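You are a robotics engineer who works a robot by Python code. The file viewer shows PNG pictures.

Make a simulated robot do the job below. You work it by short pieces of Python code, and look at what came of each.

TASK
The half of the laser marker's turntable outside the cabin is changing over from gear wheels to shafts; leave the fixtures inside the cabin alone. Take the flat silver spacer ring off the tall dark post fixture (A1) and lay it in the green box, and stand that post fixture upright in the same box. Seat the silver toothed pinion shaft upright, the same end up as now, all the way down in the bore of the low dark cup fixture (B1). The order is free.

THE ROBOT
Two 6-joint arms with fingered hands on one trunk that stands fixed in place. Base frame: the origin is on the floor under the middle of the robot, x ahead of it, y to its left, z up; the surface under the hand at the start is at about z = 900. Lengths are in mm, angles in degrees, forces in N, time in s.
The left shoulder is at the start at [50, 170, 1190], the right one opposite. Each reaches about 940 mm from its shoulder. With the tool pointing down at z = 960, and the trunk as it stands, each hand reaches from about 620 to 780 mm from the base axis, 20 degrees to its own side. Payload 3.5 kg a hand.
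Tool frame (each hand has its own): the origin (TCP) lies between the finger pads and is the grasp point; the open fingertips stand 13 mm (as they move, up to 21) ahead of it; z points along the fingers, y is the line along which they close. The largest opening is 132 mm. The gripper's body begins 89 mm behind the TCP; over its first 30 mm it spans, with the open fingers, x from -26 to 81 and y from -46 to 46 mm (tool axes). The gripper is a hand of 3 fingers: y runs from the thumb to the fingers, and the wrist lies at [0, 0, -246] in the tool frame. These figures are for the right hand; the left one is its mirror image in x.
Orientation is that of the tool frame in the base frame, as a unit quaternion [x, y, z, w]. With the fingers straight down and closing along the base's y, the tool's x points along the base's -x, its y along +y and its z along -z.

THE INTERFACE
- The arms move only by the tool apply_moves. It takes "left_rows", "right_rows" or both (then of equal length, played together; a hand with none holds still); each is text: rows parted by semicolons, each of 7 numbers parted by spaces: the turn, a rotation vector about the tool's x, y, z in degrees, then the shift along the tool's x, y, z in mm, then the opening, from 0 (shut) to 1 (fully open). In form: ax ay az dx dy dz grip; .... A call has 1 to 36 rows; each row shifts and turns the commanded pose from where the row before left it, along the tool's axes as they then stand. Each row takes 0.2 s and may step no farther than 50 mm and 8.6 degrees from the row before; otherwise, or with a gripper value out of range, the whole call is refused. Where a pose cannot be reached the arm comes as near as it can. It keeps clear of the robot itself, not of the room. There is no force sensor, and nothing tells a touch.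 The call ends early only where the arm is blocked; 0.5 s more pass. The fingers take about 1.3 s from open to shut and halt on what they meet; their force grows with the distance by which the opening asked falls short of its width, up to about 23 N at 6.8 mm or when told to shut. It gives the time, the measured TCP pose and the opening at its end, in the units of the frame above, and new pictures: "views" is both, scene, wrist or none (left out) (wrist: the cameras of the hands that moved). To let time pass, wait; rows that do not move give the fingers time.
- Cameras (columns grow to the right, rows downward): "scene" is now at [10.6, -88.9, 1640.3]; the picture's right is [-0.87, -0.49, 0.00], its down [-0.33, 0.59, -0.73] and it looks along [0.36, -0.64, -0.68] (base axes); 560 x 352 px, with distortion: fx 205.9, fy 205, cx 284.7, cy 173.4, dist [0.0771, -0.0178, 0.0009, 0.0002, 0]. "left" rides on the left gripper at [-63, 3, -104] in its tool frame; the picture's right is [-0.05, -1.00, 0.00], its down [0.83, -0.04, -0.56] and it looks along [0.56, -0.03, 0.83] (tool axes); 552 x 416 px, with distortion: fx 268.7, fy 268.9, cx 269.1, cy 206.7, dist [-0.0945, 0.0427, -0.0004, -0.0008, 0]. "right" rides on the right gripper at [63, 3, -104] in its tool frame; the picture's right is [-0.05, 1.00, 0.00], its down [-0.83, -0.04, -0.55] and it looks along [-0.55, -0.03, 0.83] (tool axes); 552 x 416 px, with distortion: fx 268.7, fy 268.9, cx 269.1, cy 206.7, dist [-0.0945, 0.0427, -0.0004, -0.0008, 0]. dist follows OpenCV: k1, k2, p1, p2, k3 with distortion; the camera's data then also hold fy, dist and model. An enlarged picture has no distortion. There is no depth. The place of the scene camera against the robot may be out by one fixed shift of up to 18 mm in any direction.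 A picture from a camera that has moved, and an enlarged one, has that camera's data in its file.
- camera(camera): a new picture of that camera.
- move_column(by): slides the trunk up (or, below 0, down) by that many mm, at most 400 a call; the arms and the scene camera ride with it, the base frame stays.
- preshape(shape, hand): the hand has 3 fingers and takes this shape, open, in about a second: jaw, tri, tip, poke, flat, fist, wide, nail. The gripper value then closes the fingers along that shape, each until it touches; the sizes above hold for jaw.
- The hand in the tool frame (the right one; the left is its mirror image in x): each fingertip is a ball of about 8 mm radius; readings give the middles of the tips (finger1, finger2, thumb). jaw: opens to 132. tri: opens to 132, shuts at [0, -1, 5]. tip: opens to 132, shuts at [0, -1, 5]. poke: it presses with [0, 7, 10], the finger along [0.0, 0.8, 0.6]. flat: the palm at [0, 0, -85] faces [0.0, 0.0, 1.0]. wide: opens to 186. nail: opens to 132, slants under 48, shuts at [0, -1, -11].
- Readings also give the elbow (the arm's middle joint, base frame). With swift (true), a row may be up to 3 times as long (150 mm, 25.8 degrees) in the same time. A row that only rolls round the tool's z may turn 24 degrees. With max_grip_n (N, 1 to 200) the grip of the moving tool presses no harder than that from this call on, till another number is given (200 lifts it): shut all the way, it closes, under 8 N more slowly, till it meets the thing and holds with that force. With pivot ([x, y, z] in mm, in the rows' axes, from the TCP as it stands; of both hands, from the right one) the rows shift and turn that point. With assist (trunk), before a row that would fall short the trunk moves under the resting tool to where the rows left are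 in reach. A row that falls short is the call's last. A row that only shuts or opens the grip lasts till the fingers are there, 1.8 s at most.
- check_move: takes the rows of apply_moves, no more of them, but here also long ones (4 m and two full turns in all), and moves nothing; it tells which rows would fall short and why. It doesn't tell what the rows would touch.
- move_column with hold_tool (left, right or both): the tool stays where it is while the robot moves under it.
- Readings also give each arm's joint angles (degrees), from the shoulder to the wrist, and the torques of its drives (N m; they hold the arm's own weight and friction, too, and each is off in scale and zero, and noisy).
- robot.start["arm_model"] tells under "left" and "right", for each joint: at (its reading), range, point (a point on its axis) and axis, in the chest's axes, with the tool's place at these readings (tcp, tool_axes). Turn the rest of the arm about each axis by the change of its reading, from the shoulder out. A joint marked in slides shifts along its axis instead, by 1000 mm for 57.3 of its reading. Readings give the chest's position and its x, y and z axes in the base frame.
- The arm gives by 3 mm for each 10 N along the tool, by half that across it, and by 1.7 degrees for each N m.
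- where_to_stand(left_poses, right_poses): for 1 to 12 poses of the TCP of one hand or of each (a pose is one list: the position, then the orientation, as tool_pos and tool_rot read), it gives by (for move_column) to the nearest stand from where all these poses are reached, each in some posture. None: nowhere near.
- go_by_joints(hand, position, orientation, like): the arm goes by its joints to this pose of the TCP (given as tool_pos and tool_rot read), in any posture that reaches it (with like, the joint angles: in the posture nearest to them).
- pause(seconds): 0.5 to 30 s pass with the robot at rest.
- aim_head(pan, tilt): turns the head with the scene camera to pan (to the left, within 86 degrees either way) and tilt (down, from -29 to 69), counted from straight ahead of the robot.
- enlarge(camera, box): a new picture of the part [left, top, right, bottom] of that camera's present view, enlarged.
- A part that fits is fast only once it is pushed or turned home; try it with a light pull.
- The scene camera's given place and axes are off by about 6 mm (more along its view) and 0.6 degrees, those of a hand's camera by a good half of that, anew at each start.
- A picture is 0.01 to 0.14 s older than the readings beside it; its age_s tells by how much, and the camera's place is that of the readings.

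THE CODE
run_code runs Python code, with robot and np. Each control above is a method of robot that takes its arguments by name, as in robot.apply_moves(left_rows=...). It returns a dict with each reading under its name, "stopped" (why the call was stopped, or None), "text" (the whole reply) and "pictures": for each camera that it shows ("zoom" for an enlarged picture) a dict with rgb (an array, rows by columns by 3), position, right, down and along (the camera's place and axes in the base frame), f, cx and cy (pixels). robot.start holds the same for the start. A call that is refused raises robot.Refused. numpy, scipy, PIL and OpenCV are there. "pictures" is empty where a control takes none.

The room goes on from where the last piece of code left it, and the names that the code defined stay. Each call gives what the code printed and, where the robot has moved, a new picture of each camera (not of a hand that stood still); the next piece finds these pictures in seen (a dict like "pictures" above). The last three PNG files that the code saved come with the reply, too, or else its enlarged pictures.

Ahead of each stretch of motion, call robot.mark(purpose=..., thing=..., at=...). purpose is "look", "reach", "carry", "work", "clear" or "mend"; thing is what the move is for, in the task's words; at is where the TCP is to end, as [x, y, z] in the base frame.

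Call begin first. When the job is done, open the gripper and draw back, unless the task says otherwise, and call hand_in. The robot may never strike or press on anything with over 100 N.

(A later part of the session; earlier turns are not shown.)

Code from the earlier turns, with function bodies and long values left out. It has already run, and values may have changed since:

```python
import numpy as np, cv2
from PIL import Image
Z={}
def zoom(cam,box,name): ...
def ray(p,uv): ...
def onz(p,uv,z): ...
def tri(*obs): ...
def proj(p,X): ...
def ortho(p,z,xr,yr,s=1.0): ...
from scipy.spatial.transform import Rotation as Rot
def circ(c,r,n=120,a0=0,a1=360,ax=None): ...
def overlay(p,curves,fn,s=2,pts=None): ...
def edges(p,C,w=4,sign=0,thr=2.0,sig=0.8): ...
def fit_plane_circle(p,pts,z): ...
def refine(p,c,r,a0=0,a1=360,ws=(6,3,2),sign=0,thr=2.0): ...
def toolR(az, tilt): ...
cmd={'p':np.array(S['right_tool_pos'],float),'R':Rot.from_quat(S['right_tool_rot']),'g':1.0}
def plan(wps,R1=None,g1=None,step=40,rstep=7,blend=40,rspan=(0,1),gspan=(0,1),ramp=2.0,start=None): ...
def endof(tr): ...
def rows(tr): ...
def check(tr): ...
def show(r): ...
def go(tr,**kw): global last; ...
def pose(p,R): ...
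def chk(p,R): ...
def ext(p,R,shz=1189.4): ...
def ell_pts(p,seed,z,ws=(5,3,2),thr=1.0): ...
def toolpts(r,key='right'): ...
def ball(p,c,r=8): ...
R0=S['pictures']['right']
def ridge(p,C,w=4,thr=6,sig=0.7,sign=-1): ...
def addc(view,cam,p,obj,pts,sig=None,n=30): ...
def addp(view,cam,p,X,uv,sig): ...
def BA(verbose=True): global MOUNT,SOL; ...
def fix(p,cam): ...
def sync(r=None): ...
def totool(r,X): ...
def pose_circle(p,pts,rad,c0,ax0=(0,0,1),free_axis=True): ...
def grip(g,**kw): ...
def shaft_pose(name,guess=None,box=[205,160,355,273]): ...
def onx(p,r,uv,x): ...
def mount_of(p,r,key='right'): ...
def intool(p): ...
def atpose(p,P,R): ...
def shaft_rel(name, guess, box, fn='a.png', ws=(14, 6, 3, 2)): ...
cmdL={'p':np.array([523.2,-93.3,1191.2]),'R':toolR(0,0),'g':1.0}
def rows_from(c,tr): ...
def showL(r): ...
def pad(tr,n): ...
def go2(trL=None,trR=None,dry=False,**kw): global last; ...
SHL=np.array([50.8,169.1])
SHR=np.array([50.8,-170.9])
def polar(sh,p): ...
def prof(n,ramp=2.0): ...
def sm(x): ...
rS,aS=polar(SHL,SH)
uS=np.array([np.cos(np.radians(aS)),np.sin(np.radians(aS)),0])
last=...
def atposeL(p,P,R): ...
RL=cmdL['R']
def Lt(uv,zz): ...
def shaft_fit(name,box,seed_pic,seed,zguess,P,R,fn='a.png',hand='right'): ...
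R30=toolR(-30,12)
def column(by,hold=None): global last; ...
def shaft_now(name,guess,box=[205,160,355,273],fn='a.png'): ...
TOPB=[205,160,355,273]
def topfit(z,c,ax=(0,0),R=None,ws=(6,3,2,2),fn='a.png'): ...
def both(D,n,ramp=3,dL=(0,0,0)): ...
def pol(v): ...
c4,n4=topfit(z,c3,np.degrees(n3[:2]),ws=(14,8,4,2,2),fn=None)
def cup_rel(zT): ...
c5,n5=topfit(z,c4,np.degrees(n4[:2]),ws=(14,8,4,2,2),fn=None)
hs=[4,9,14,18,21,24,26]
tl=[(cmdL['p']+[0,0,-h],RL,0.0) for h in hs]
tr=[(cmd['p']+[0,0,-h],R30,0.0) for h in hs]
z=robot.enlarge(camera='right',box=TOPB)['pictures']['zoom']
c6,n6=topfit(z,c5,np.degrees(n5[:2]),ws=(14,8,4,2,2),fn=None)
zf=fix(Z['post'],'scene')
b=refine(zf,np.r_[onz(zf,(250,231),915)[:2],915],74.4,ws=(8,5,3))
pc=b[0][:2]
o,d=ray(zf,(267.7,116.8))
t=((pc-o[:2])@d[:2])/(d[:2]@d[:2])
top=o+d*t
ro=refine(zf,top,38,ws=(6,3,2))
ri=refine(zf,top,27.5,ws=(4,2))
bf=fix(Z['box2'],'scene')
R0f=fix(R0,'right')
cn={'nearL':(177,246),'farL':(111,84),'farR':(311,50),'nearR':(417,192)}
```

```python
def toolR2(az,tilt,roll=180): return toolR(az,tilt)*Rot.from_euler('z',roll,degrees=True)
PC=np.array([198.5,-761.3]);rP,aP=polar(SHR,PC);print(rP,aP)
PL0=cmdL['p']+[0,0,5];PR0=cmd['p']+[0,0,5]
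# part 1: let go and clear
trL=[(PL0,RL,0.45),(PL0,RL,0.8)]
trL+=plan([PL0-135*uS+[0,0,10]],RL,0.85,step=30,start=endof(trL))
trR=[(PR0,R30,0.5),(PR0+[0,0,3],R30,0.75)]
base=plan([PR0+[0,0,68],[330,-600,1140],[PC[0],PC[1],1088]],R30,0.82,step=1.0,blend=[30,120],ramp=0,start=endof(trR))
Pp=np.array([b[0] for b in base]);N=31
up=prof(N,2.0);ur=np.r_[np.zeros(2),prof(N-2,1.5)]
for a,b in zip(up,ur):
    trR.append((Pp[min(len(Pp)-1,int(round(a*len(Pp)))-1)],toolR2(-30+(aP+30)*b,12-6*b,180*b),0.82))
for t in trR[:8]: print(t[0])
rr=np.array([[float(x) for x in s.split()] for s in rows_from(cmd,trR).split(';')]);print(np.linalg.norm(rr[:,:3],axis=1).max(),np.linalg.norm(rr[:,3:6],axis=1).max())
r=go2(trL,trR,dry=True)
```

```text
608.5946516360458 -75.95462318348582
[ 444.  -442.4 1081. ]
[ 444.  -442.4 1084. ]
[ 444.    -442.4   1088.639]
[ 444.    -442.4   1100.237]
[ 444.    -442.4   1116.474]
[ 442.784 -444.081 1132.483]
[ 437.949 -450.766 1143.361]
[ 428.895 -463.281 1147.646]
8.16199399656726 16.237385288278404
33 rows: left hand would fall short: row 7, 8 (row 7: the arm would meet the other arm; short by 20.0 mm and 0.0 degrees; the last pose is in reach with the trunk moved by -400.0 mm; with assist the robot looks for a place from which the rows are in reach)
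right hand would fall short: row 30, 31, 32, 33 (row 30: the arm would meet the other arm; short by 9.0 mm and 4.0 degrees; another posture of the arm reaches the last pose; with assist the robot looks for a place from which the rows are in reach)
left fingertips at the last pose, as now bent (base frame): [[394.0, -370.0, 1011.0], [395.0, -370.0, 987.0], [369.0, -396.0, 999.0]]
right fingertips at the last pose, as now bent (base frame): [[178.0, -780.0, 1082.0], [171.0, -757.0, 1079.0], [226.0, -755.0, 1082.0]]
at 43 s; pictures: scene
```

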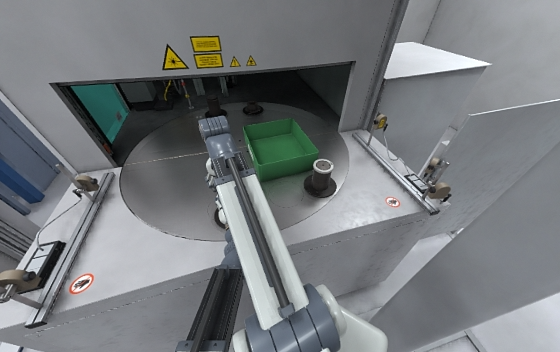

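```python
from scipy.interpolate import PchipInterpolator as PC_
CUP=np.array([447.5,-442.3])
def shaft_clear(P,R,op):
    h=op/2+8
    pts=[(0,-h,5,8),(0,-(h*0.6+26),-15,9),(0,-62,-48,11)]+[(x,y,z,r) for x in (12,-12) for y,z,r in ((h,5,8),(h*0.6+26,-15,9),(58,-48,10))]+[(0,0,-100,12),(-63,0,-104,18)]
    m=1e9
    for x,y,z,rad in pts:
        X=P+R.apply([x,y,z]);rs=37.3 if X[2]<1026+rad else (28.5 if X[2]<1062+rad else (23 if X[2]<1102+rad else -99))
        m=min(m,np.linalg.norm(X[:2]-CUP)-rs-rad)
    return m
w0=PL0+RL.apply([0,0,-246]);rw,aw=polar(SHL,w0);print(rw,aw,w0)
keys=np.array([[0,rw,aw,w0[2],aS],[0.22,478,-61,992,-46],[0.45,425,-57,1000,-52],[0.62,416,-51,1018,-53],[1,420,-37,1045,-50]])
f=PC_(keys[:,0],keys[:,1:])
trL=[(PL0,RL,0.45),(PL0,RL,0.9)]
for u in prof(11,1.5):
    r_,a_,z_,az=f(u);R=toolR(az,90);w=np.r_[SHL+r_*np.array([np.cos(np.radians(a_)),np.sin(np.radians(a_))]),z_]
    trL.append((w+R.apply([0,0,246]),R,1.0))
for a,b in zip(trL[1:-1],trL[2:]):
    print(b[0].round(0),min(shaft_clear(a[0]*(1-s)+b[0]*s,b[1],125) for s in (0,.33,.66,1)).round(1))
r=go2(trL,trR,dry=True)
```

```text
536.3917245844624 -62.10135149553134 [ 301.782 -304.95   988.   ]
[ 477. -465.  988.] 5.0
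[ 463. -442.  990.] 10.4
[ 451. -422.  993.] 9.2
[ 437. -400.  995.] 10.0
[ 434. -381. 1000.] 17.5
[ 447. -363. 1010.] 17.1
[ 468. -345. 1021.] 14.7
[ 489. -326. 1030.] 15.1
[ 512. -304. 1037.] 24.6
[ 536. -281. 1043.] 53.7
[ 544. -272. 1045.] 82.1
33 rows: every row is in reach
left fingertips at the last pose, as now bent (base frame): [[556.0, -263.0, 1059.0], [558.0, -263.0, 1035.0], [529.0, -286.0, 1047.0]]
right fingertips at the last pose, as now bent (base frame): [[178.0, -780.0, 1082.0], [171.0, -757.0, 1079.0], [226.0, -755.0, 1082.0]]
at 43 s; pictures: scene
```

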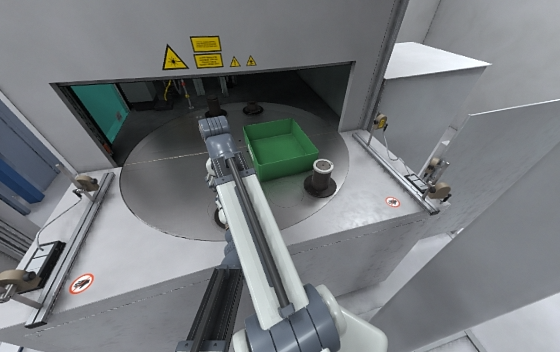

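```python
trR[1]=(PR0,R30,0.8)
robot.mark(purpose='clear',thing='pinion shaft',at=[544,-272,1045])
n1=7
ra=go2(trL[:2],trR[:2])
robot.mark(purpose='reach',thing='spacer ring',at=[198.5,-761.3,1033])
r=go2(trL[2:],trR[2:])
```

```text
t 45.9 stopped None
t 45.9 stopped None pos [ 446.5 -442.9 1081. ] err [ 2.5 -0.5  0. ] rot err [ 0.082 -0.139  0.07 ] w 105.4
 joints [35.1, 110.6, 0.0, 2.1, 1.1, -98.5, -94.8] torq [0.26, 9.6, 0.28, 8.43, 0.12, 0.28, -0.04] chest [0.1, -1.0, 1161.4] tips [[11.8, 60.3, 6.0], [-12.1, 61.1, 5.5], [-0.4, -61.9, 4.4]]
L pos [ 479.4 -473.2  989.2] err [-2.353 -0.54   1.2  ] rot err [-0.075  0.03  -0.276] w 116.9
 joints [-62.2, 72.3, 0.0, 8.1, 48.5, 25.8, 44.6] torq [-0.07, 14.73, -0.3, -8.22, -0.22, 0.86, -0.02] tips [[-12.0, 66.8, 4.6], [11.8, 66.6, 5.5], [-0.3, -68.9, 3.2]]
t 52.6 stopped None
t 52.6 stopped None pos [ 200.1 -761.1 1086.2] err [ 1.6  0.2 -1.8] rot err [ 0.199  0.026 -0.056] w 107.4
 joints [75.9, 106.3, 0.0, 10.8, 0.1, -100.4, 90.1] torq [0.12, 13.38, 0.31, 6.41, 0.1, 0.02, -0.09] chest [-0.1, -1.2, 1161.4] tips [[11.4, 61.8, 5.6], [-12.2, 61.8, 5.2], [-0.2, -63.4, 4.0]]
L pos [ 542.2 -272.3 1047. ] err [-2.153 -0.191  2.   ] rot err [ 0.176  0.186 -0.122] w 130.7
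 joints [-37.0, 74.9, 0.0, 0.8, -42.1, 19.8, 130.4] torq [-0.15, 11.77, -0.46, -7.34, 0.32, 0.97, 0.0] tips [[-11.8, 74.4, 4.1], [12.4, 74.3, 5.2], [-0.3, -74.8, 4.1]]
at 53 s; pictures: scene, right, left
```

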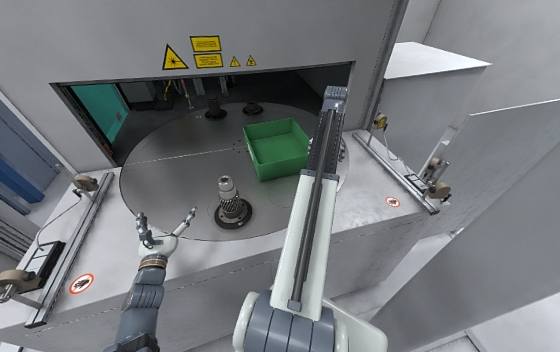

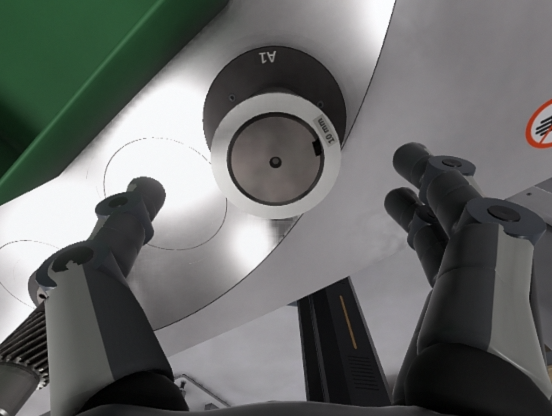

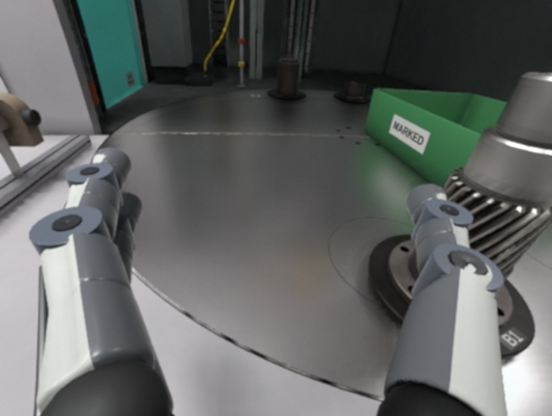

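```python
z=zoom('scene',[195,165,270,240],'seat');zf=fix(z,'scene')
overlay(zf,[circ([*CUP,zz],r_) for zz,r_ in [(1101.5,21.08),(964.2,36),(915,74.4)]],'a.png')
z=zoom('right',[160,35,400,230],'ring0');Rr=cmd['R'];P5=np.array([199.6,-761.2,1087.0])
print(mount_of(z,last)[0]);zf=atpose(z,P5,Rr)
for zz in (1031,1033,1035):
    ro=refine(zf,[198.6,-761.4,zz],42.2,ws=(12,6,3,2),thr=3);ri=refine(zf,[198.6,-761.4,zz],31.5,ws=(10,5,3,2),thr=3);print(ro[:3],ri[:3])
uvb=[(220,60)]
C=circ([198.6,-761.4,915],74.9,360);uv=proj(zf,C);k=uv[:,1]<175
idx=np.where(k)[0];pts=edges(zf,C[idx],10,0,3);a,e=fit_plane_circle(zf,pts,915);print('base',a,e)
overlay(zf,[circ(*ro[:2]),circ(*ri[:2]),circ([a[0],a[1],915],a[2])],'b.png')
z=zoom('left',[230,40,380,130],'inside');Image.fromarray(z['rgb']).resize((1104,834),Image.LANCZOS).save('c.png')
```

```text
seat (350, 560, 3) {'position': array([   9.9,  -89.4, 1612. ]), 'right': array([-0.872, -0.49 , -0.   ]), 'down': array([-0.333,  0.592, -0.734]), 'along': array([ 0.36 , -0.64 , -0.679]), 'f': 964.2, 'cx': 521.2, 'cy': 39.4, 'age_s': 0.026}
ring0 (417, 552, 3) {'position': array([ 209.4, -814.1, 1195.3]), 'right': array([-0.981, -0.193, -0.007]), 'down': array([-0.174,  0.866,  0.469]), 'along': array([-0.084,  0.461, -0.883]), 'f': 550.9, 'cx': 251.6, 'cy': 368.3, 'age_s': 0.027}
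[  64.429    3.744 -103.118]
(array([ 199.807, -758.084, 1031.   ]), np.float64(42.37895628411187), np.float64(0.0692267741074204)) (array([ 199.852, -758.026, 1031.   ]), np.float64(31.712169002504243), np.float64(0.009005671494055179))
(array([ 199.961, -758.717, 1033.   ]), np.float64(41.870521551602785), np.float64(0.07427187164315541)) (array([ 200.002, -758.658, 1033.   ]), np.float64(31.33398280039351), np.float64(0.0031434401666565748))
(array([ 200.111, -759.348, 1035.   ]), np.float64(41.36642706715094), np.float64(0.07042464025833084)) (array([ 200.155, -759.29 , 1035.   ]), np.float64(30.956010015286953), np.float64(0.002213982218504995))
base [ 199.874 -759.068   74.57 ] 0.031919499186102485
inside (417, 552, 3) {'position': array([ 479.2, -190.9, 1111.4]), 'right': array([-0.767, -0.64 ,  0.052]), 'down': array([-0.391,  0.401, -0.829]), 'along': array([ 0.509, -0.655, -0.558]), 'f': 949.4, 'cx': 142.4, 'cy': 652.0, 'age_s': 0.042}
at 53 s; pictures: a.png, b.png, c.png
```

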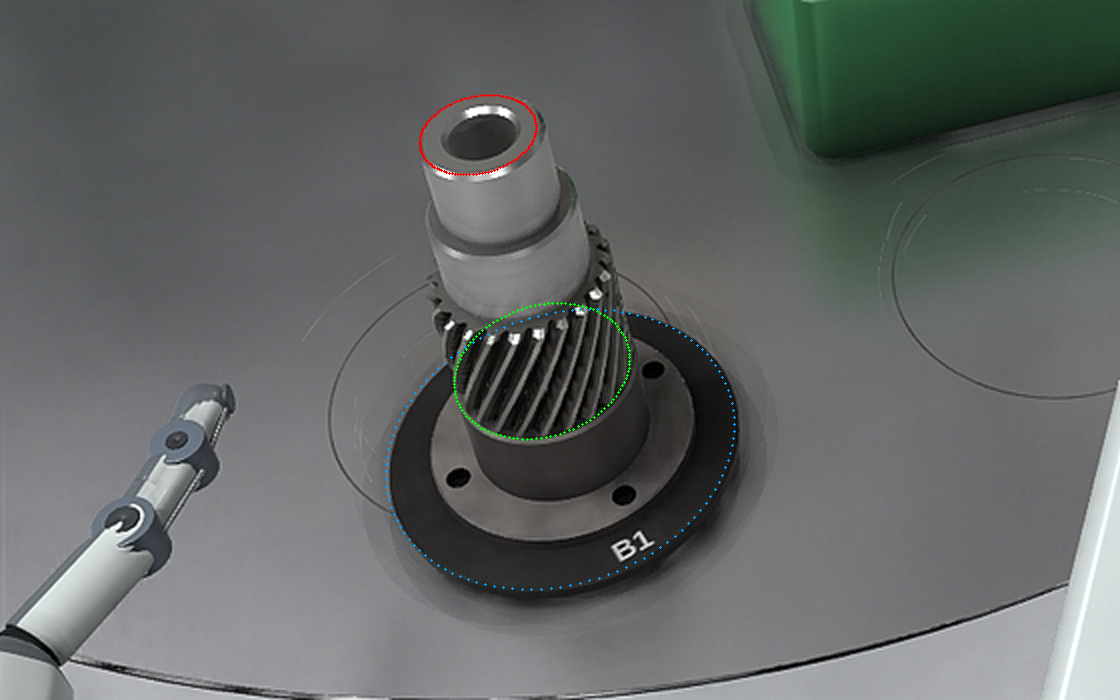

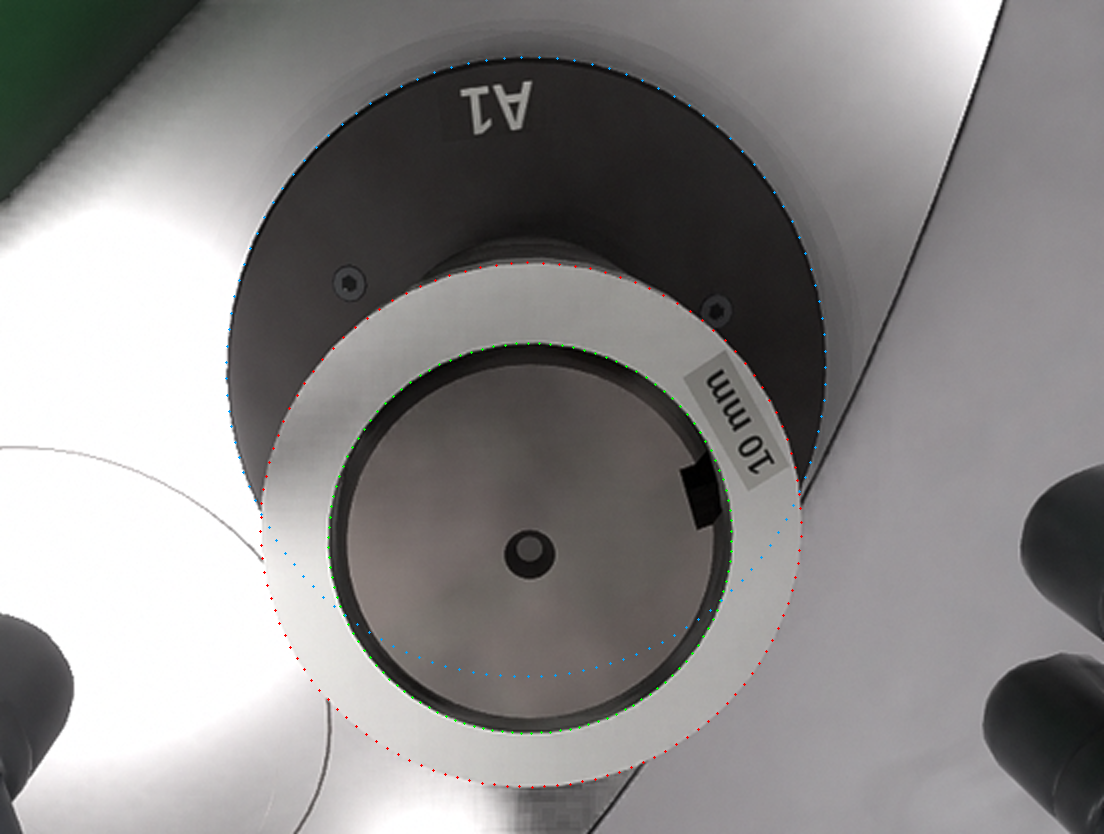

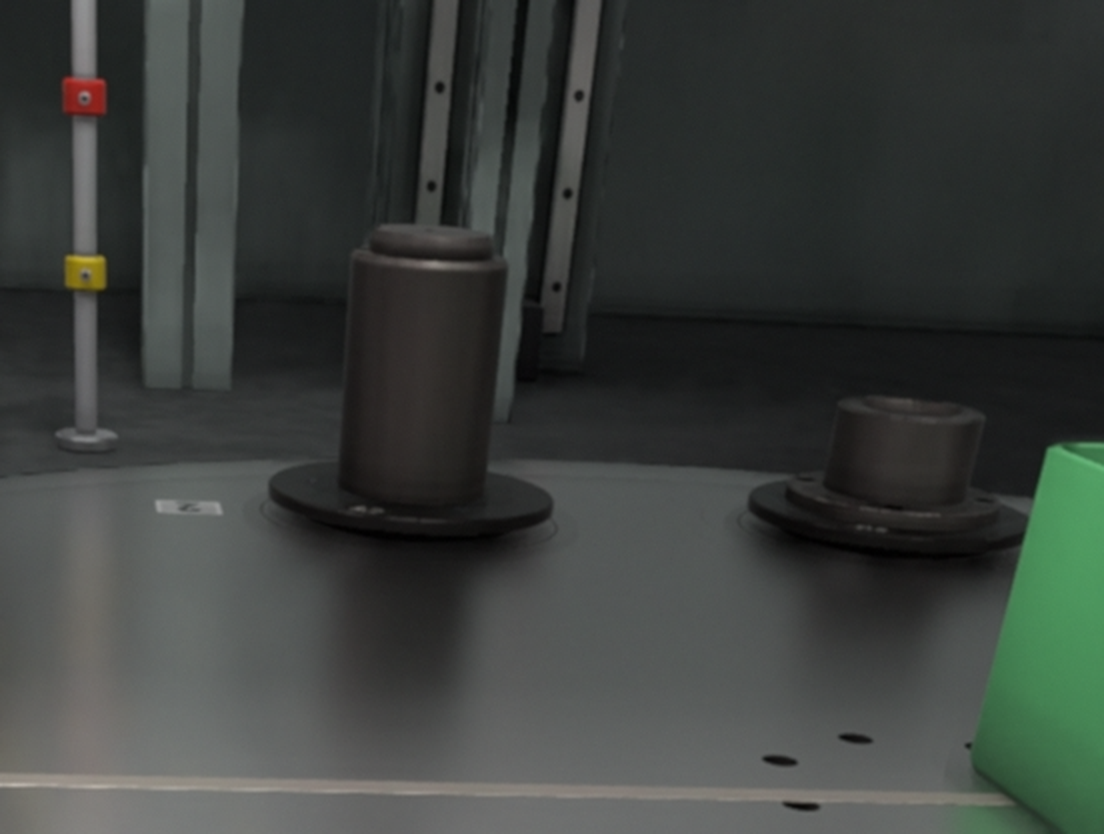

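```python
Rr=cmd['R']
robot.mark(purpose='reach',thing='spacer ring',at=[199,-758.4,1034])
r=go(plan([[198.8,-758.4,1060],[198.8,-758.4,1034.5]],Rr,0.74,step=18,blend=15,ramp=1.5))
z=robot.enlarge(camera='right',box=[130,90,430,316])['pictures']['zoom'];Z['ring1']=z;zf=atpose(z,[0,0,0],Rr)
ri=refine(zf,[0.1,-0.5,0],31.3,ws=(12,6,3,2),thr=3);c,ax,e=pose_circle(zf,ri[3],31.25,ri[0]);print(c,ax,e)
tips=Rr.apply(np.array(last['right_fingertips']));print(tips)
overlay(zf,[circ(c,31.25),circ(c,41.8),circ(c-[0,0,10],41.8)]+[ball(zf,t) for t in tips],'a.png')
```

```text
t 54.0 stopped None pos [ 201.2 -757.7 1032.3] err [ 2.4  0.7 -2.2] rot err [0.198 0.034 0.105] w 94.6
 joints [75.7, 101.4, 0.0, 9.9, 0.1, -95.6, 90.1] torq [0.34, 13.22, 0.27, 4.91, 0.06, 0.25, -0.04] chest [-0.1, -1.2, 1161.4] tips [[11.8, 56.0, 6.2], [-11.3, 54.8, 4.9], [0.2, -55.6, 5.0]]
[-0.474 -0.957  0.25 ] [-0.014  0.335] 0.03265125019537152
[[-51.32  -25.604  -4.933]
 [-55.765  -2.894  -6.054]
 [ 54.113  12.794  -4.952]]
at 54 s; pictures: scene, right, a.png
```

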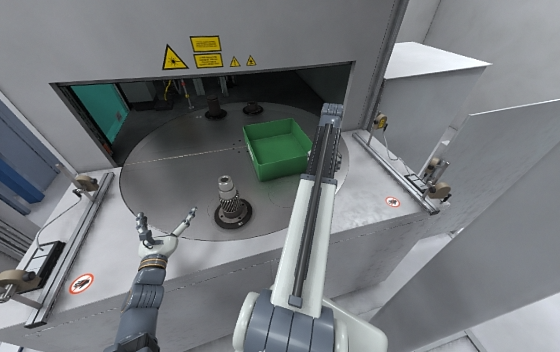

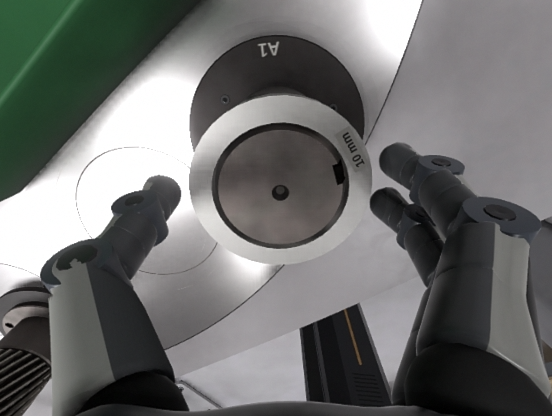

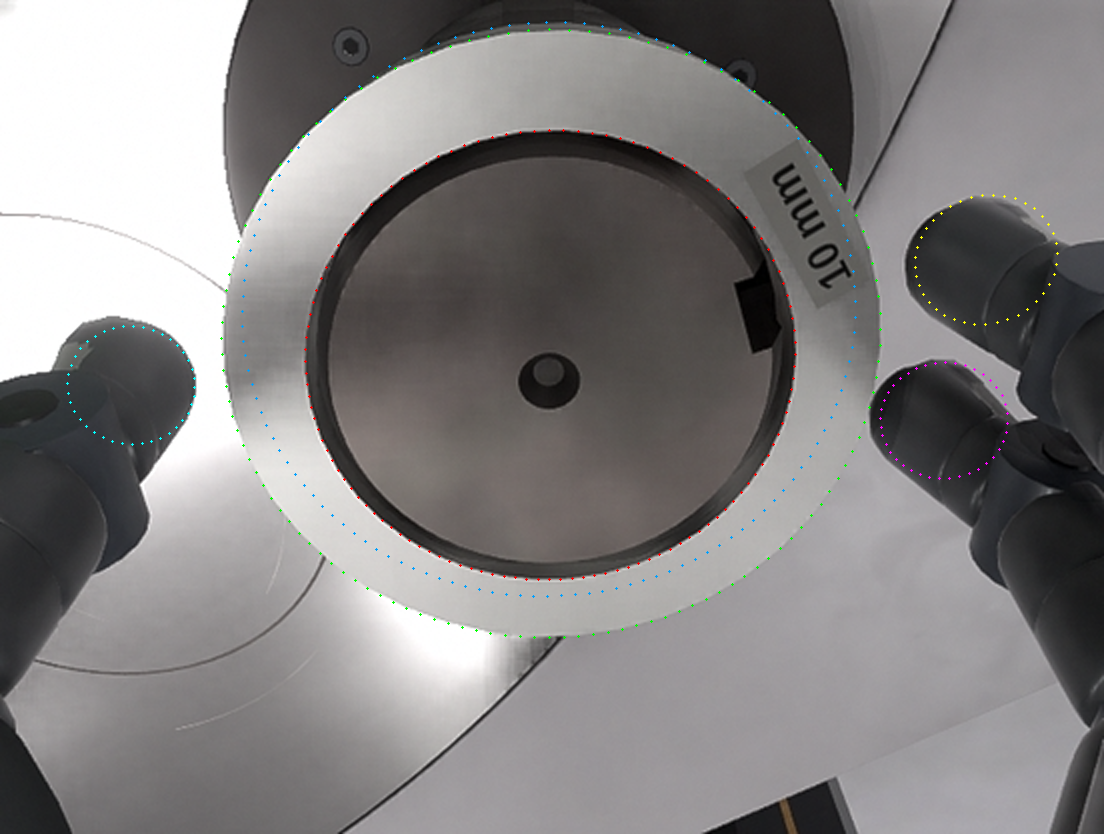

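```python
P=cmd['p']+[-0.5,-0.4,0]
r=go([(P,Rr,0.0),(P,Rr,0.0)],max_grip_n=14)
robot.mark(purpose='carry',thing='spacer ring',at=[444,-760,914])
r=go([(P+[0,0,h],Rr,0.0) for h in (3,9,17,26,32)])
z=robot.enlarge(camera='right',box=[130,90,430,316])['pictures']['zoom'];Z['ring2']=z;zf=atpose(z,[0,0,0],Rr)
ri=refine(zf,[0.1,-0.5,0],31.3,ws=(12,6,3,2),thr=3);c,ax,e=pose_circle(zf,ri[3],31.25,ri[0]);print(c,ax,e)
overlay(zf,[circ(c,31.25),circ(c,41.8)],'a.png')
```

```text
t 55.6 stopped None pos [ 198.4 -759.2 1031.6] err [ 0.1 -0.4 -2.9] rot err [0.198 0.034 0.105] w 75.4
 joints [75.8, 101.4, 0.0, 9.9, 0.1, -95.5, 90.0] torq [-0.3, 14.23, 0.24, 5.03, 0.37, 0.13, -0.06] chest [-0.2, -1.2, 1161.4] tips [[11.8, 44.6, 4.6], [-12.4, 46.4, 5.4], [0.8, -47.7, 4.2]]
t 57.0 stopped None pos [ 199.3 -758.4 1063.7] err [ 1.   0.4 -2.8] rot err [0.198 0.034 0.105] w 75.3
 joints [75.7, 104.4, 0.0, 10.3, 0.1, -98.5, 90.1] torq [0.24, 15.27, 0.29, 6.35, 0.04, 0.11, -0.05] chest [-0.0, -1.3, 1161.4] tips [[11.8, 44.6, 4.6], [-12.4, 46.4, 5.4], [0.8, -47.7, 4.2]]
[1.439 0.031 0.269] [0.147 0.444] 0.028150521243993865
at 57 s; pictures: scene, right, a.png
```

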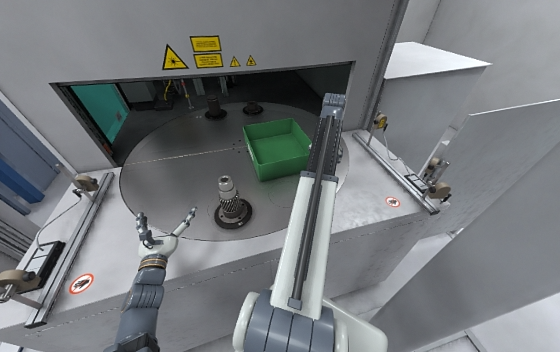

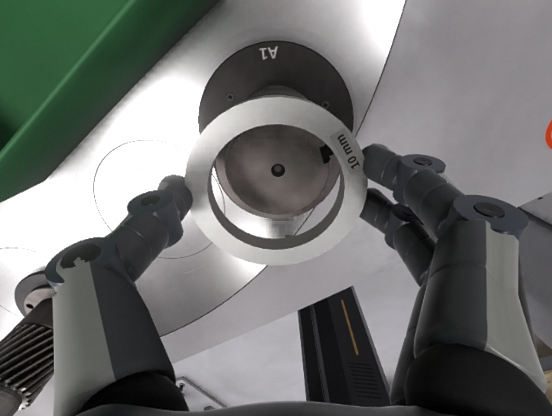

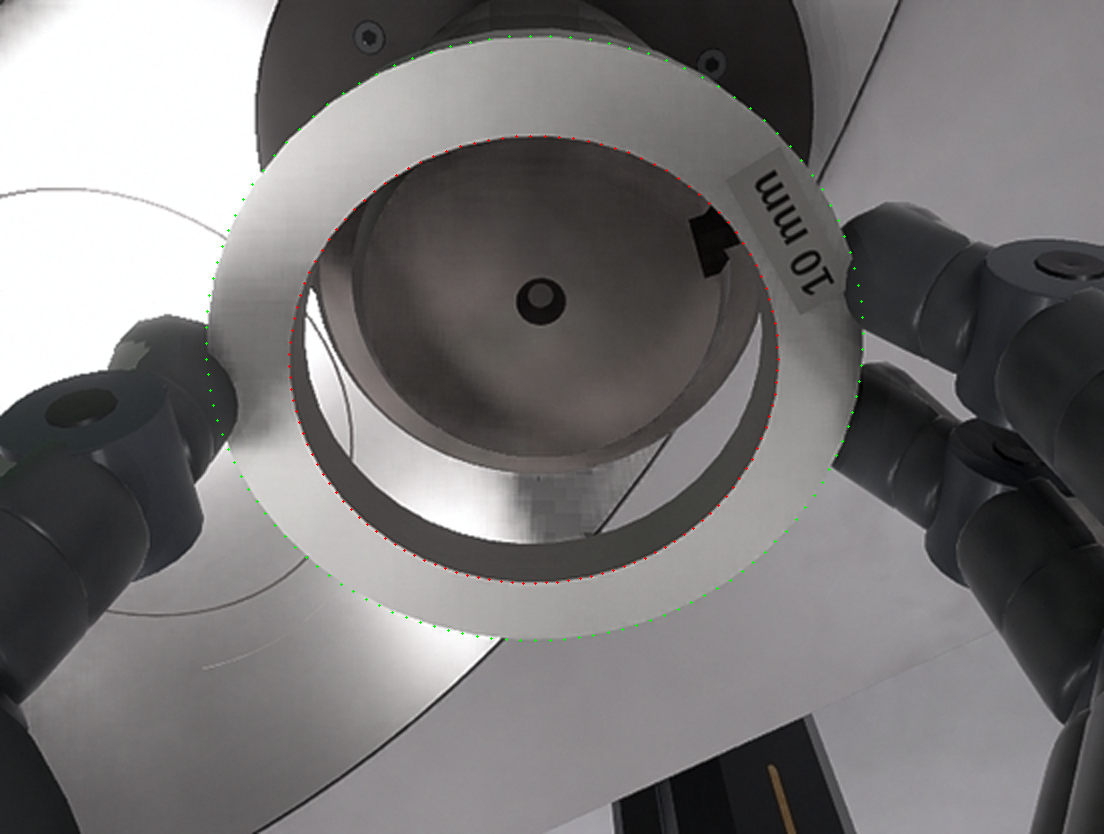

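```python
NL=np.array([455.,-652]);e1=np.array([.753,-.658]);e2=np.array([-.658,-.753])
def bx(a,b): return NL+a*e1+b*e2
RT=bx(63,90);print(RT,polar(SHR,RT))
Rb=toolR2(-45,6)
tr=plan([[RT[0]-12,RT[1]+3,1060],[RT[0],RT[1],1040]],Rb,0.0,step=32,blend=40,ramp=2.5)
r=go2(None,tr,dry=True)
if 'every row' in r['text']:
    r=go(tr)
    p=atpose(seen['right'],last['right_tool_pos'],Rb)
    def seg(A,B,n=40): return np.linspace(A,B,n)
    def boxlines(z,m=0): 
        c=[np.r_[bx(m,m),z],np.r_[bx(363-m,m),z],np.r_[bx(363-m,294-m),z],np.r_[bx(m,294-m),z]]
        return np.vstack([seg(c[i],c[(i+1)%4],80) for i in range(4)])
    def front(p,C): return C[(C-p['position'])@p['along']>0.55*np.linalg.norm(C-p['position'],axis=1)]
    overlay(p,[front(p,boxlines(1008)),front(p,boxlines(904,4)),circ([*RT,904],42)],'a.png')
```

```text
[ 443.219 -761.224] (np.float64(708.8547781718057), np.float64(-56.385951377742714))
11 rows: every row is in reach
right fingertips at the last pose, as now bent (base frame): [[422.0, -801.0, 1035.0], [404.0, -785.0, 1032.0], [479.0, -727.0, 1035.0]]
t 59.6 stopped None pos [ 445.4 -760.9 1039.9] err [ 2.181  0.324 -0.1  ] rot err [ 0.045 -0.227 -0.212] w 75.3
 joints [56.7, 100.3, 0.0, 15.7, 1.4, -94.1, 78.7] torq [0.33, 18.07, 0.39, 4.47, 0.12, 0.25, 0.02] chest [0.3, -1.3, 1161.4] tips [[11.8, 44.6, 4.6], [-12.4, 46.4, 5.4], [0.8, -47.7, 4.2]]
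at 60 s; pictures: scene, right, left, a.png
```

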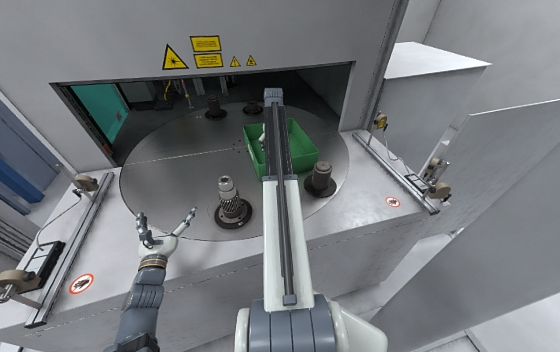

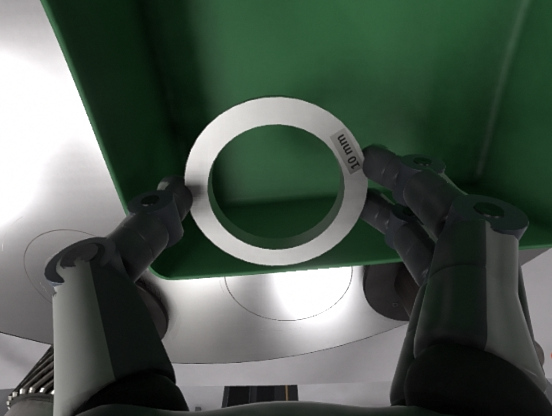

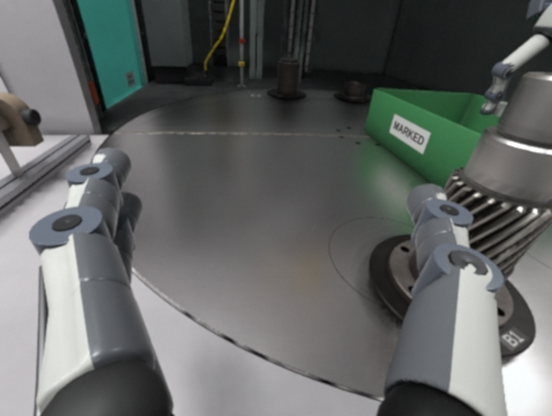

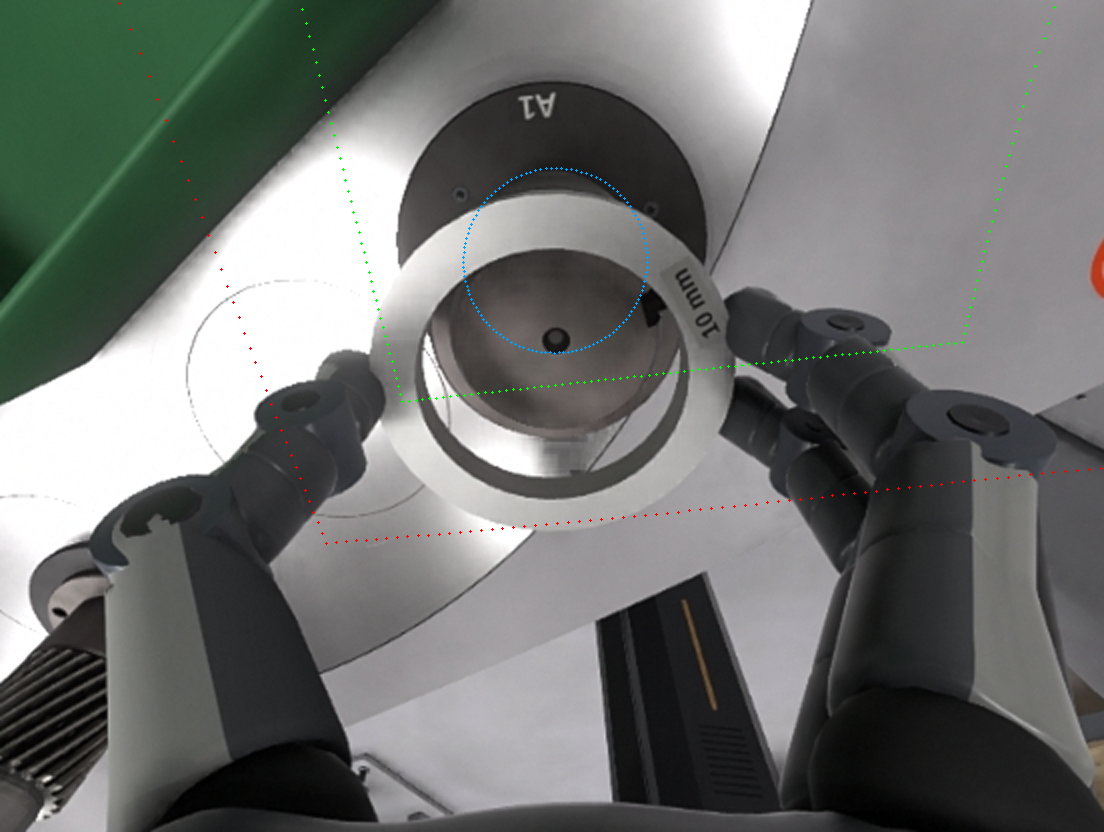

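```python
R6=seen['right'];rd6=last
p=atpose(R6,last['right_tool_pos'],Rb)
overlay(p,[front(p,boxlines(1008)),front(p,boxlines(904,4)),circ([*RT,904],42)],'a.png')
def tobox(X): d=np.array(X)[:2]-NL;return np.round([d@e1,d@e2],1)
for zz in (1005,1010):
    print(zz,'near rim',[tobox(onz(p,q,zz)) for q in [(170,277),(230,274.5),(330,267),(395,262)]],'left rim',[tobox(onz(p,q,zz)) for q in [(47,0),(85,120),(120,205)]])
print('floor right',[tobox(onz(p,q,904)) for q in [(527,5),(483,165)]],'floor left',[tobox(onz(p,q,904)) for q in [(140,30),(170,130)]])
```

```text
1005 near rim [array([-8.4,  1.8]), array([-10.4,  46.2]), array([-11.8, 117.3]), array([-13.3, 163.3])] left rim [array([158. ,  -7.2]), array([105.6, -13.2]), array([ 52.8, -12.8])]
1010 near rim [array([-4.1,  4.8]), array([-6.1, 47.7]), array([ -7.4, 116.4]), array([ -8.9, 160.8])] left rim [array([156.6,  -3.8]), array([105.9,  -9.6]), array([54.9, -9.3])]
floor right [array([137.7, 290.7]), array([  9.9, 291. ])] floor left [array([159.4, -10.1]), array([78.3, -7.7])]
at 60 s; pictures: a.png
```

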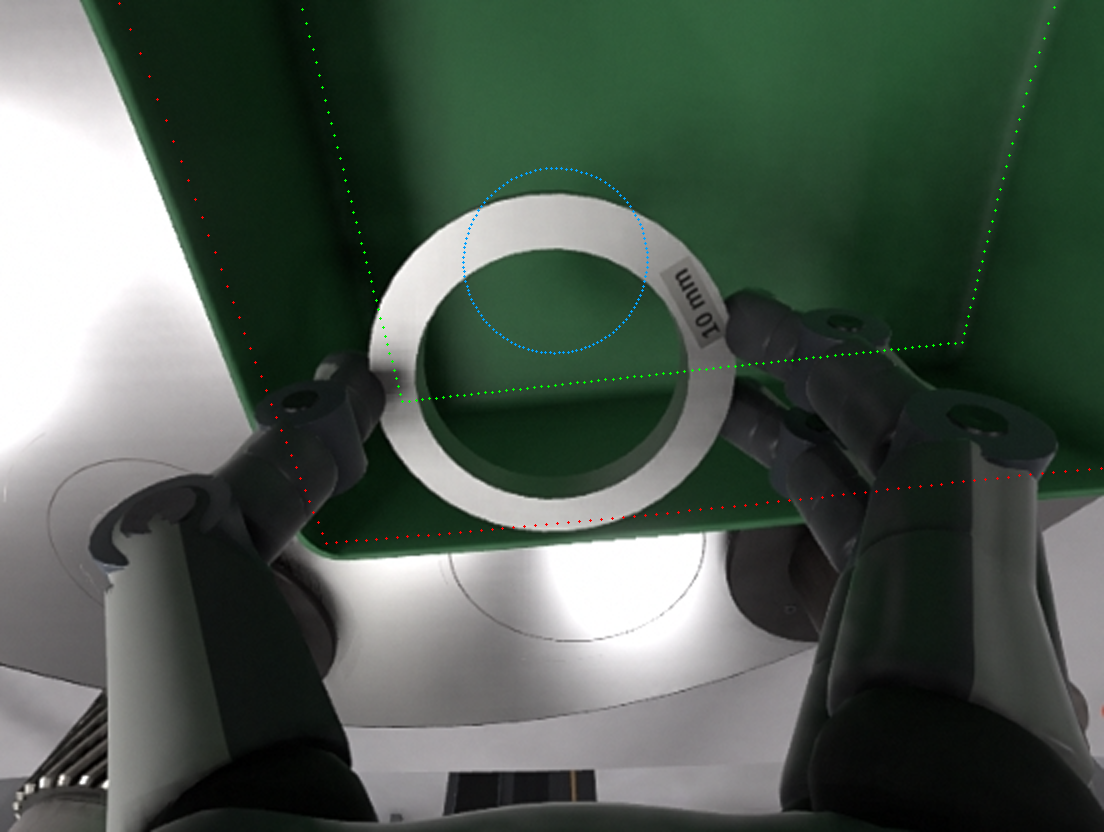

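```python
RT=bx(58,83)-[1.5,0]
robot.mark(purpose='carry',thing='spacer ring',at=[float(RT[0]),float(RT[1]),917])
tr=plan([[RT[0],RT[1],990],[RT[0],RT[1],922]],Rb,0.0,step=26,blend=25,ramp=2)
tr+=[(np.r_[RT,919],Rb,0.0),(np.r_[RT,917],Rb,0.0)]
r=go(tr)
z=robot.enlarge(camera='right',box=[130,90,430,316])['pictures']['zoom'];Z['ring3']=z;zf=atpose(z,[0,0,0],Rb)
ri=refine(zf,[1.2,0.8,0.27],31.3,ws=(10,6,3,2),thr=3);c,ax,e=pose_circle(zf,ri[3],31.25,ri[0]);print(c,ax,e)
```

```text
t 61.7 stopped None pos [ 444.9 -751.6  918.3] err [2.34  1.063 1.3  ] rot err [-0.186 -0.125  0.244] w 74.9
 joints [56.2, 90.3, 0.0, 14.7, 1.0, -84.1, 78.4] torq [-0.22, 11.05, 0.24, -1.41, 0.31, -0.25, 0.13] chest [0.1, -0.8, 1161.5] tips [[11.8, 44.6, 4.6], [-12.4, 46.4, 5.4], [0.8, -47.7, 4.2]]
[1.228 0.781 0.331] [ 0.813 -0.163] 0.028351419457438354
at 62 s; pictures: scene, right, left, 157_zoom.png
```

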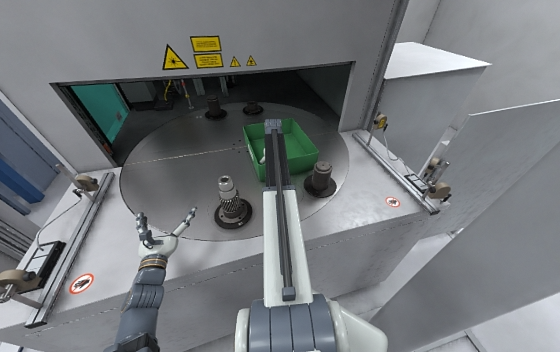

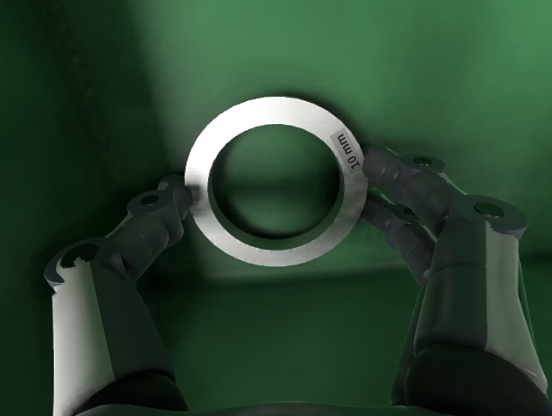

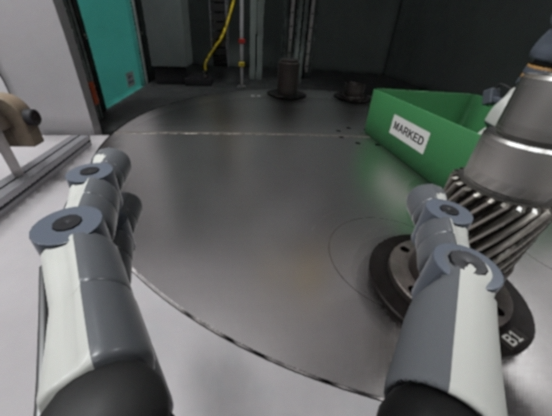

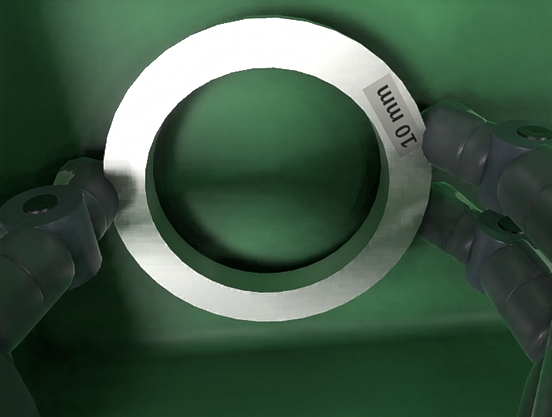

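```python
PC=np.array([200.0,-759.0]);AZ=-47;uP=np.array([np.cos(np.radians(AZ)),np.sin(np.radians(AZ)),0]);vP=np.array([-uP[1],uP[0],0])
RP=toolR2(AZ,90);ZG=990
off=np.array([-1.3,0,0.8])   # commanded minus reached, as seen so far
rel=[(np.r_[RT,919.0],Rb,0.70)]
wps=[np.r_[RT,1075],np.r_[PC,1095]+26*uP+[30,0,0],np.r_[PC,1060]+26*uP+off,np.r_[PC,ZG]+27*uP+off]
base=plan(wps,Rb,1.0,step=1.0,blend=[55,40,20],ramp=0,start=endof(rel));Pp=np.array([b[0] for b in base]);Ltot=len(Pp)
N=22;trP=[]
for a in prof(N,2.5):
    i=min(Ltot-1,int(round(a*Ltot))-1);s=i
    b=np.clip((s-115)/(385-115),0,1)
    trP.append((Pp[i],toolR2(-45+(AZ+45)*b,6+84*b),0.70+0.30*np.clip((s-130)/150,0,1)))
def hand_pts(P,R,op=132):
    h=op/2+8
    pts=[(0,-h,5,8),(0,-(h*0.6+26),-15,9),(0,-62,-48,11)]+[(x,y,z,r) for x in (12,-12) for y,z,r in ((h,5,8),(h*0.6+26,-15,9),(58,-48,10))]
    pts+=[(0,y,z,27) for y in (-20,0,20) for z in (-112,)]+[(0,0,z,33) for z in (-150,-180,-210)]+[(0,0,-246,42),(63,0,-104,20)]
    a=np.array(pts,float);return P+R.apply(a[:,:3]),a[:,3]
def d_cyl(X,c,r,z0,z1):
    dr=np.linalg.norm(X[:,:2]-c,axis=1)-r;dz=np.maximum(z0-X[:,2],X[:,2]-z1)
    return np.where((dr>0)&(dz>0),np.hypot(dr,dz),np.maximum(dr,dz))
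def d_box(X):
    d=X[:,:2]-NL;a=d@e1-178;b=d@e2-144;q=np.stack([np.abs(a)-184,np.abs(b)-151],1)
    dh=np.abs(np.linalg.norm(np.maximum(q,0),axis=1)+np.minimum(q.max(1),0))-2;dz=X[:,2]-1010
    return np.where(dz>0,np.hypot(np.maximum(dh,0),dz),dh)
for P,R,g in trP:
    X,rad=hand_pts(P,R,132*g)
    print(P.round(0),ext(P,R,1161),'box',(d_box(X)-rad).min().round(0),'post',(d_cyl(X,PC,39,900,1034)-rad).min().round(0))
rr=np.array([[float(x) for x in s.split()] for s in rows_from(cmd,rel+trP).split(';')]);print(np.linalg.norm(rr[:,:3],axis=1).max(),np.linalg.norm(rr[:,3:6],axis=1).max())
r=go2(None,rel+trP,dry=True)
```

```text
[ 443. -753.  923.] (np.float64(14.68), np.float64(90.6)) box 16.0 post 142.0
[ 443. -753.  937.] (np.float64(14.69), np.float64(91.7)) box 16.0 post 142.0
[ 443. -753.  959.] (np.float64(14.76), np.float64(93.6)) box 16.0 post 142.0
[ 443. -753.  982.] (np.float64(14.86), np.float64(95.5)) box 21.0 post 142.0
[ 443. -753. 1006.] (np.float64(15.02), np.float64(97.6)) box 24.0 post 143.0
[ 442. -753. 1029.] (np.float64(15.2), np.float64(99.5)) box 30.0 post 145.0
[ 437. -753. 1051.] (np.float64(15.29), np.float64(101.3)) box 45.0 post 143.0
[ 423. -755. 1068.] (np.float64(15.17), np.float64(102.8)) box 53.0 post 134.0
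[ 403. -758. 1078.] (np.float64(14.85), np.float64(103.7)) box 57.0 post 118.0
[ 381. -761. 1081.] (np.float64(14.43), np.float64(104.2)) box 57.0 post 100.0
[ 357. -764. 1084.] (np.float64(14.0), np.float64(104.6)) box 60.0 post 81.0
[ 335. -767. 1086.] (np.float64(13.64), np.float64(104.9)) box 63.0 post 65.0
[ 313. -770. 1088.] (np.float64(13.05), np.float64(105.3)) box 67.0 post 54.0
[ 291. -772. 1091.] (np.float64(12.09), np.float64(105.8)) box 74.0 post 47.0
[ 269. -775. 1093.] (np.float64(11.19), np.float64(106.1)) box 83.0 post 45.0
[ 247. -777. 1089.] (np.float64(10.23), np.float64(105.9)) box 88.0 post 40.0
[ 229. -778. 1075.] (np.float64(9.16), np.float64(104.5)) box 87.0 post 29.0
[ 218. -778. 1053.] (np.float64(8.04), np.float64(102.2)) box 82.0 post 18.0
[ 217. -778. 1031.] (np.float64(7.17), np.float64(99.6)) box 75.0 post 17.0
[ 217. -779. 1009.] (np.float64(6.4), np.float64(96.7)) box 73.0 post 14.0
[ 217. -779.  995.] (np.float64(5.98), np.float64(94.9)) box 72.0 post 11.0
[ 217. -779.  991.] (np.float64(5.85), np.float64(94.3)) box 72.0 post 10.0
3.4229753139629855 24.67017361106322
23 rows: every row is in reach
right fingertips at the last pose, as now bent (base frame): [[196.0, -819.0, 991.0], [181.0, -805.0, 978.0], [255.0, -746.0, 986.0]]
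at 62 s; pictures: scene
```

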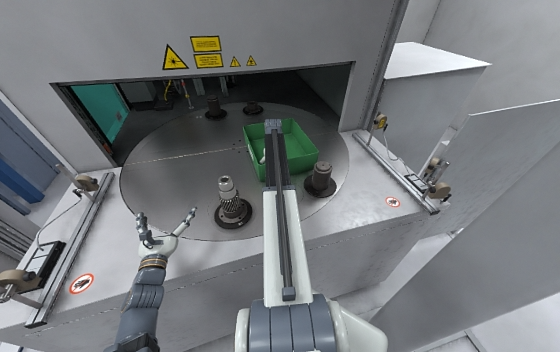

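```python
sarc=np.r_[0,np.cumsum(np.linalg.norm(np.diff(np.vstack([rel[-1][0],Pp]),axis=0),axis=1))];PP=np.vstack([rel[-1][0],Pp]);print(sarc[-1])
trP=[]
for a in prof(21,2.5):
    s=a*sarc[-1];P=np.array([np.interp(s,sarc,PP[:,j]) for j in range(3)])
    b=np.clip((s-105)/(385-105),0,1)
    trP.append((P,toolR2(-45+(AZ+45)*b,6+84*b),0.70+0.30*np.clip((s-130)/150,0,1)))
for P,R,g in trP:
    X,rad=hand_pts(P,R,132*g)
    print(P.round(0),[float(x) for x in ext(P,R,1161)],'box',(d_box(X)-rad).min().round(0),'post',(d_cyl(X,PC,39,900,1034)-rad).min().round(0),'shaft',(d_cyl(X,CUP,37,900,1102)-rad).min().round(0))
rr=np.array([[float(x) for x in s.split()] for s in rows_from(cmd,rel+trP).split(';')]);print(np.linalg.norm(rr[:,:3],axis=1).max(),np.linalg.norm(rr[:,3:6],axis=1).max())
r=go2(None,rel+trP,dry=True)
```

```text
446.25975277630613
[ 443. -753.  924.] [14.68, 90.6] box 16.0 post 142.0 shaft 217.0
[ 443. -753.  938.] [14.7, 91.9] box 16.0 post 142.0 shaft 217.0
[ 443. -753.  962.] [14.77, 93.9] box 16.0 post 142.0 shaft 217.0
[ 443. -753.  986.] [14.88, 95.9] box 21.0 post 142.0 shaft 217.0
[ 443. -753. 1010.] [15.05, 97.9] box 25.0 post 144.0 shaft 217.0
[ 441. -753. 1034.] [14.5, 99.9] box 33.0 post 144.0 shaft 215.0
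[ 434. -754. 1057.] [12.81, 101.8] box 48.0 post 138.0 shaft 211.0
[ 416. -756. 1073.] [10.91, 103.0] box 53.0 post 124.0 shaft 209.0
[ 394. -759. 1080.] [8.88, 103.1] box 53.0 post 105.0 shaft 210.0
[ 370. -762. 1082.] [6.92, 102.4] box 53.0 post 84.0 shaft 214.0
[ 346. -765. 1085.] [5.16, 101.0] box 56.0 post 67.0 shaft 220.0
[ 323. -768. 1087.] [3.64, 99.2] box 61.0 post 54.0 shaft 229.0
[ 299. -771. 1090.] [2.4, 96.7] box 70.0 post 48.0 shaft 241.0
[ 275. -774. 1092.] [1.5, 93.7] box 80.0 post 46.0 shaft 254.0
[ 252. -777. 1091.] [0.93, 89.8] box 86.0 post 43.0 shaft 269.0
[ 232. -778. 1078.] [0.72, 84.0] box 85.0 post 31.0 shaft 281.0
[ 219. -778. 1058.] [1.03, 77.4] box 80.0 post 15.0 shaft 288.0
[ 217. -778. 1034.] [1.49, 73.5] box 72.0 post 14.0 shaft 290.0
[ 217. -779. 1010.] [1.93, 70.6] box 67.0 post 14.0 shaft 290.0
[ 217. -779.  996.] [2.22, 68.9] box 67.0 post 14.0 shaft 290.0
[ 217. -779.  991.] [2.32, 68.3] box 67.0 post 14.0 shaft 290.0
7.200048680390988 23.992509581117186
22 rows: every row is in reach
right fingertips at the last pose, as now bent (base frame): [[190.0, -813.0, 1001.0], [189.0, -813.0, 977.0], [257.0, -748.0, 989.0]]
at 62 s; pictures: scene
```

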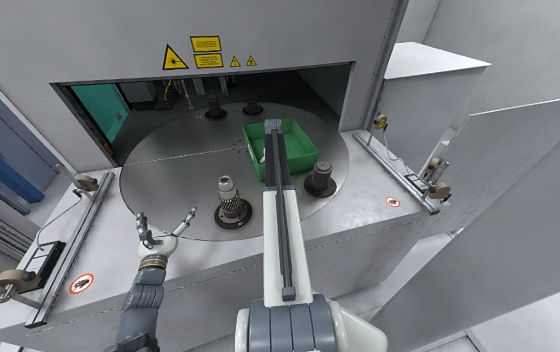

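```python
robot.mark(purpose='clear',thing='spacer ring',at=[float(RT[0]),float(RT[1]),1040])
r=go([(np.r_[RT,918.5],Rb,0.62),(np.r_[RT,918.5],Rb,0.72)],max_grip_n=200)
z=robot.enlarge(camera='right',box=[130,90,430,316])['pictures']['zoom'];zf=atpose(z,[0,0,0],Rb)
ri=refine(zf,[1.2,0.8,-3],31.3,ws=(10,6,3,2),thr=3);c,ax,e=pose_circle(zf,ri[3],31.25,ri[0]);print('ring after release',c+last['right_tool_pos'],ax,e)
RING=(c+last['right_tool_pos'])[:2]
robot.mark(purpose='reach',thing='post fixture A1',at=[float(x) for x in np.r_[PC,ZG]+44*uP])
trP=[(P,R,max(g,0.72)) for P,R,g in trP]
r=go(trP)
```

```text
t 63.4 stopped None pos [ 445.2 -751.6  918.1] err [ 2.64   1.063 -0.4  ] rot err [-0.137 -0.021  0.136] w 98.6
 joints [56.2, 90.3, 0.0, 14.7, 1.0, -84.1, 78.5] torq [0.21, 13.72, 0.32, 0.33, 0.11, 0.04, 0.01] chest [0.1, -0.8, 1161.4] tips [[12.9, 54.6, 5.1], [-12.3, 60.4, 4.7], [0.5, -57.6, 4.1]]
ring after release [ 446.626 -749.541  913.535] [-0.029 -0.18 ] 0.023525550757824476
t 68.0 stopped None pos [ 217.6 -778.7  988.6] err [ 0.486  0.047 -2.2  ] rot err [ 0.158 -0.245  0.103] w 132.0
 joints [89.9, 68.1, 0.0, 2.3, 112.0, -47.3, -30.3] torq [0.24, 10.83, 0.38, -9.0, 0.62, -0.48, 0.02] chest [-0.2, -1.0, 1161.4] tips [[11.5, 74.9, 5.5], [-13.0, 73.6, 5.4], [-0.1, -75.3, 4.2]]
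at 68 s; pictures: scene, right, left, 164_zoom.png
```

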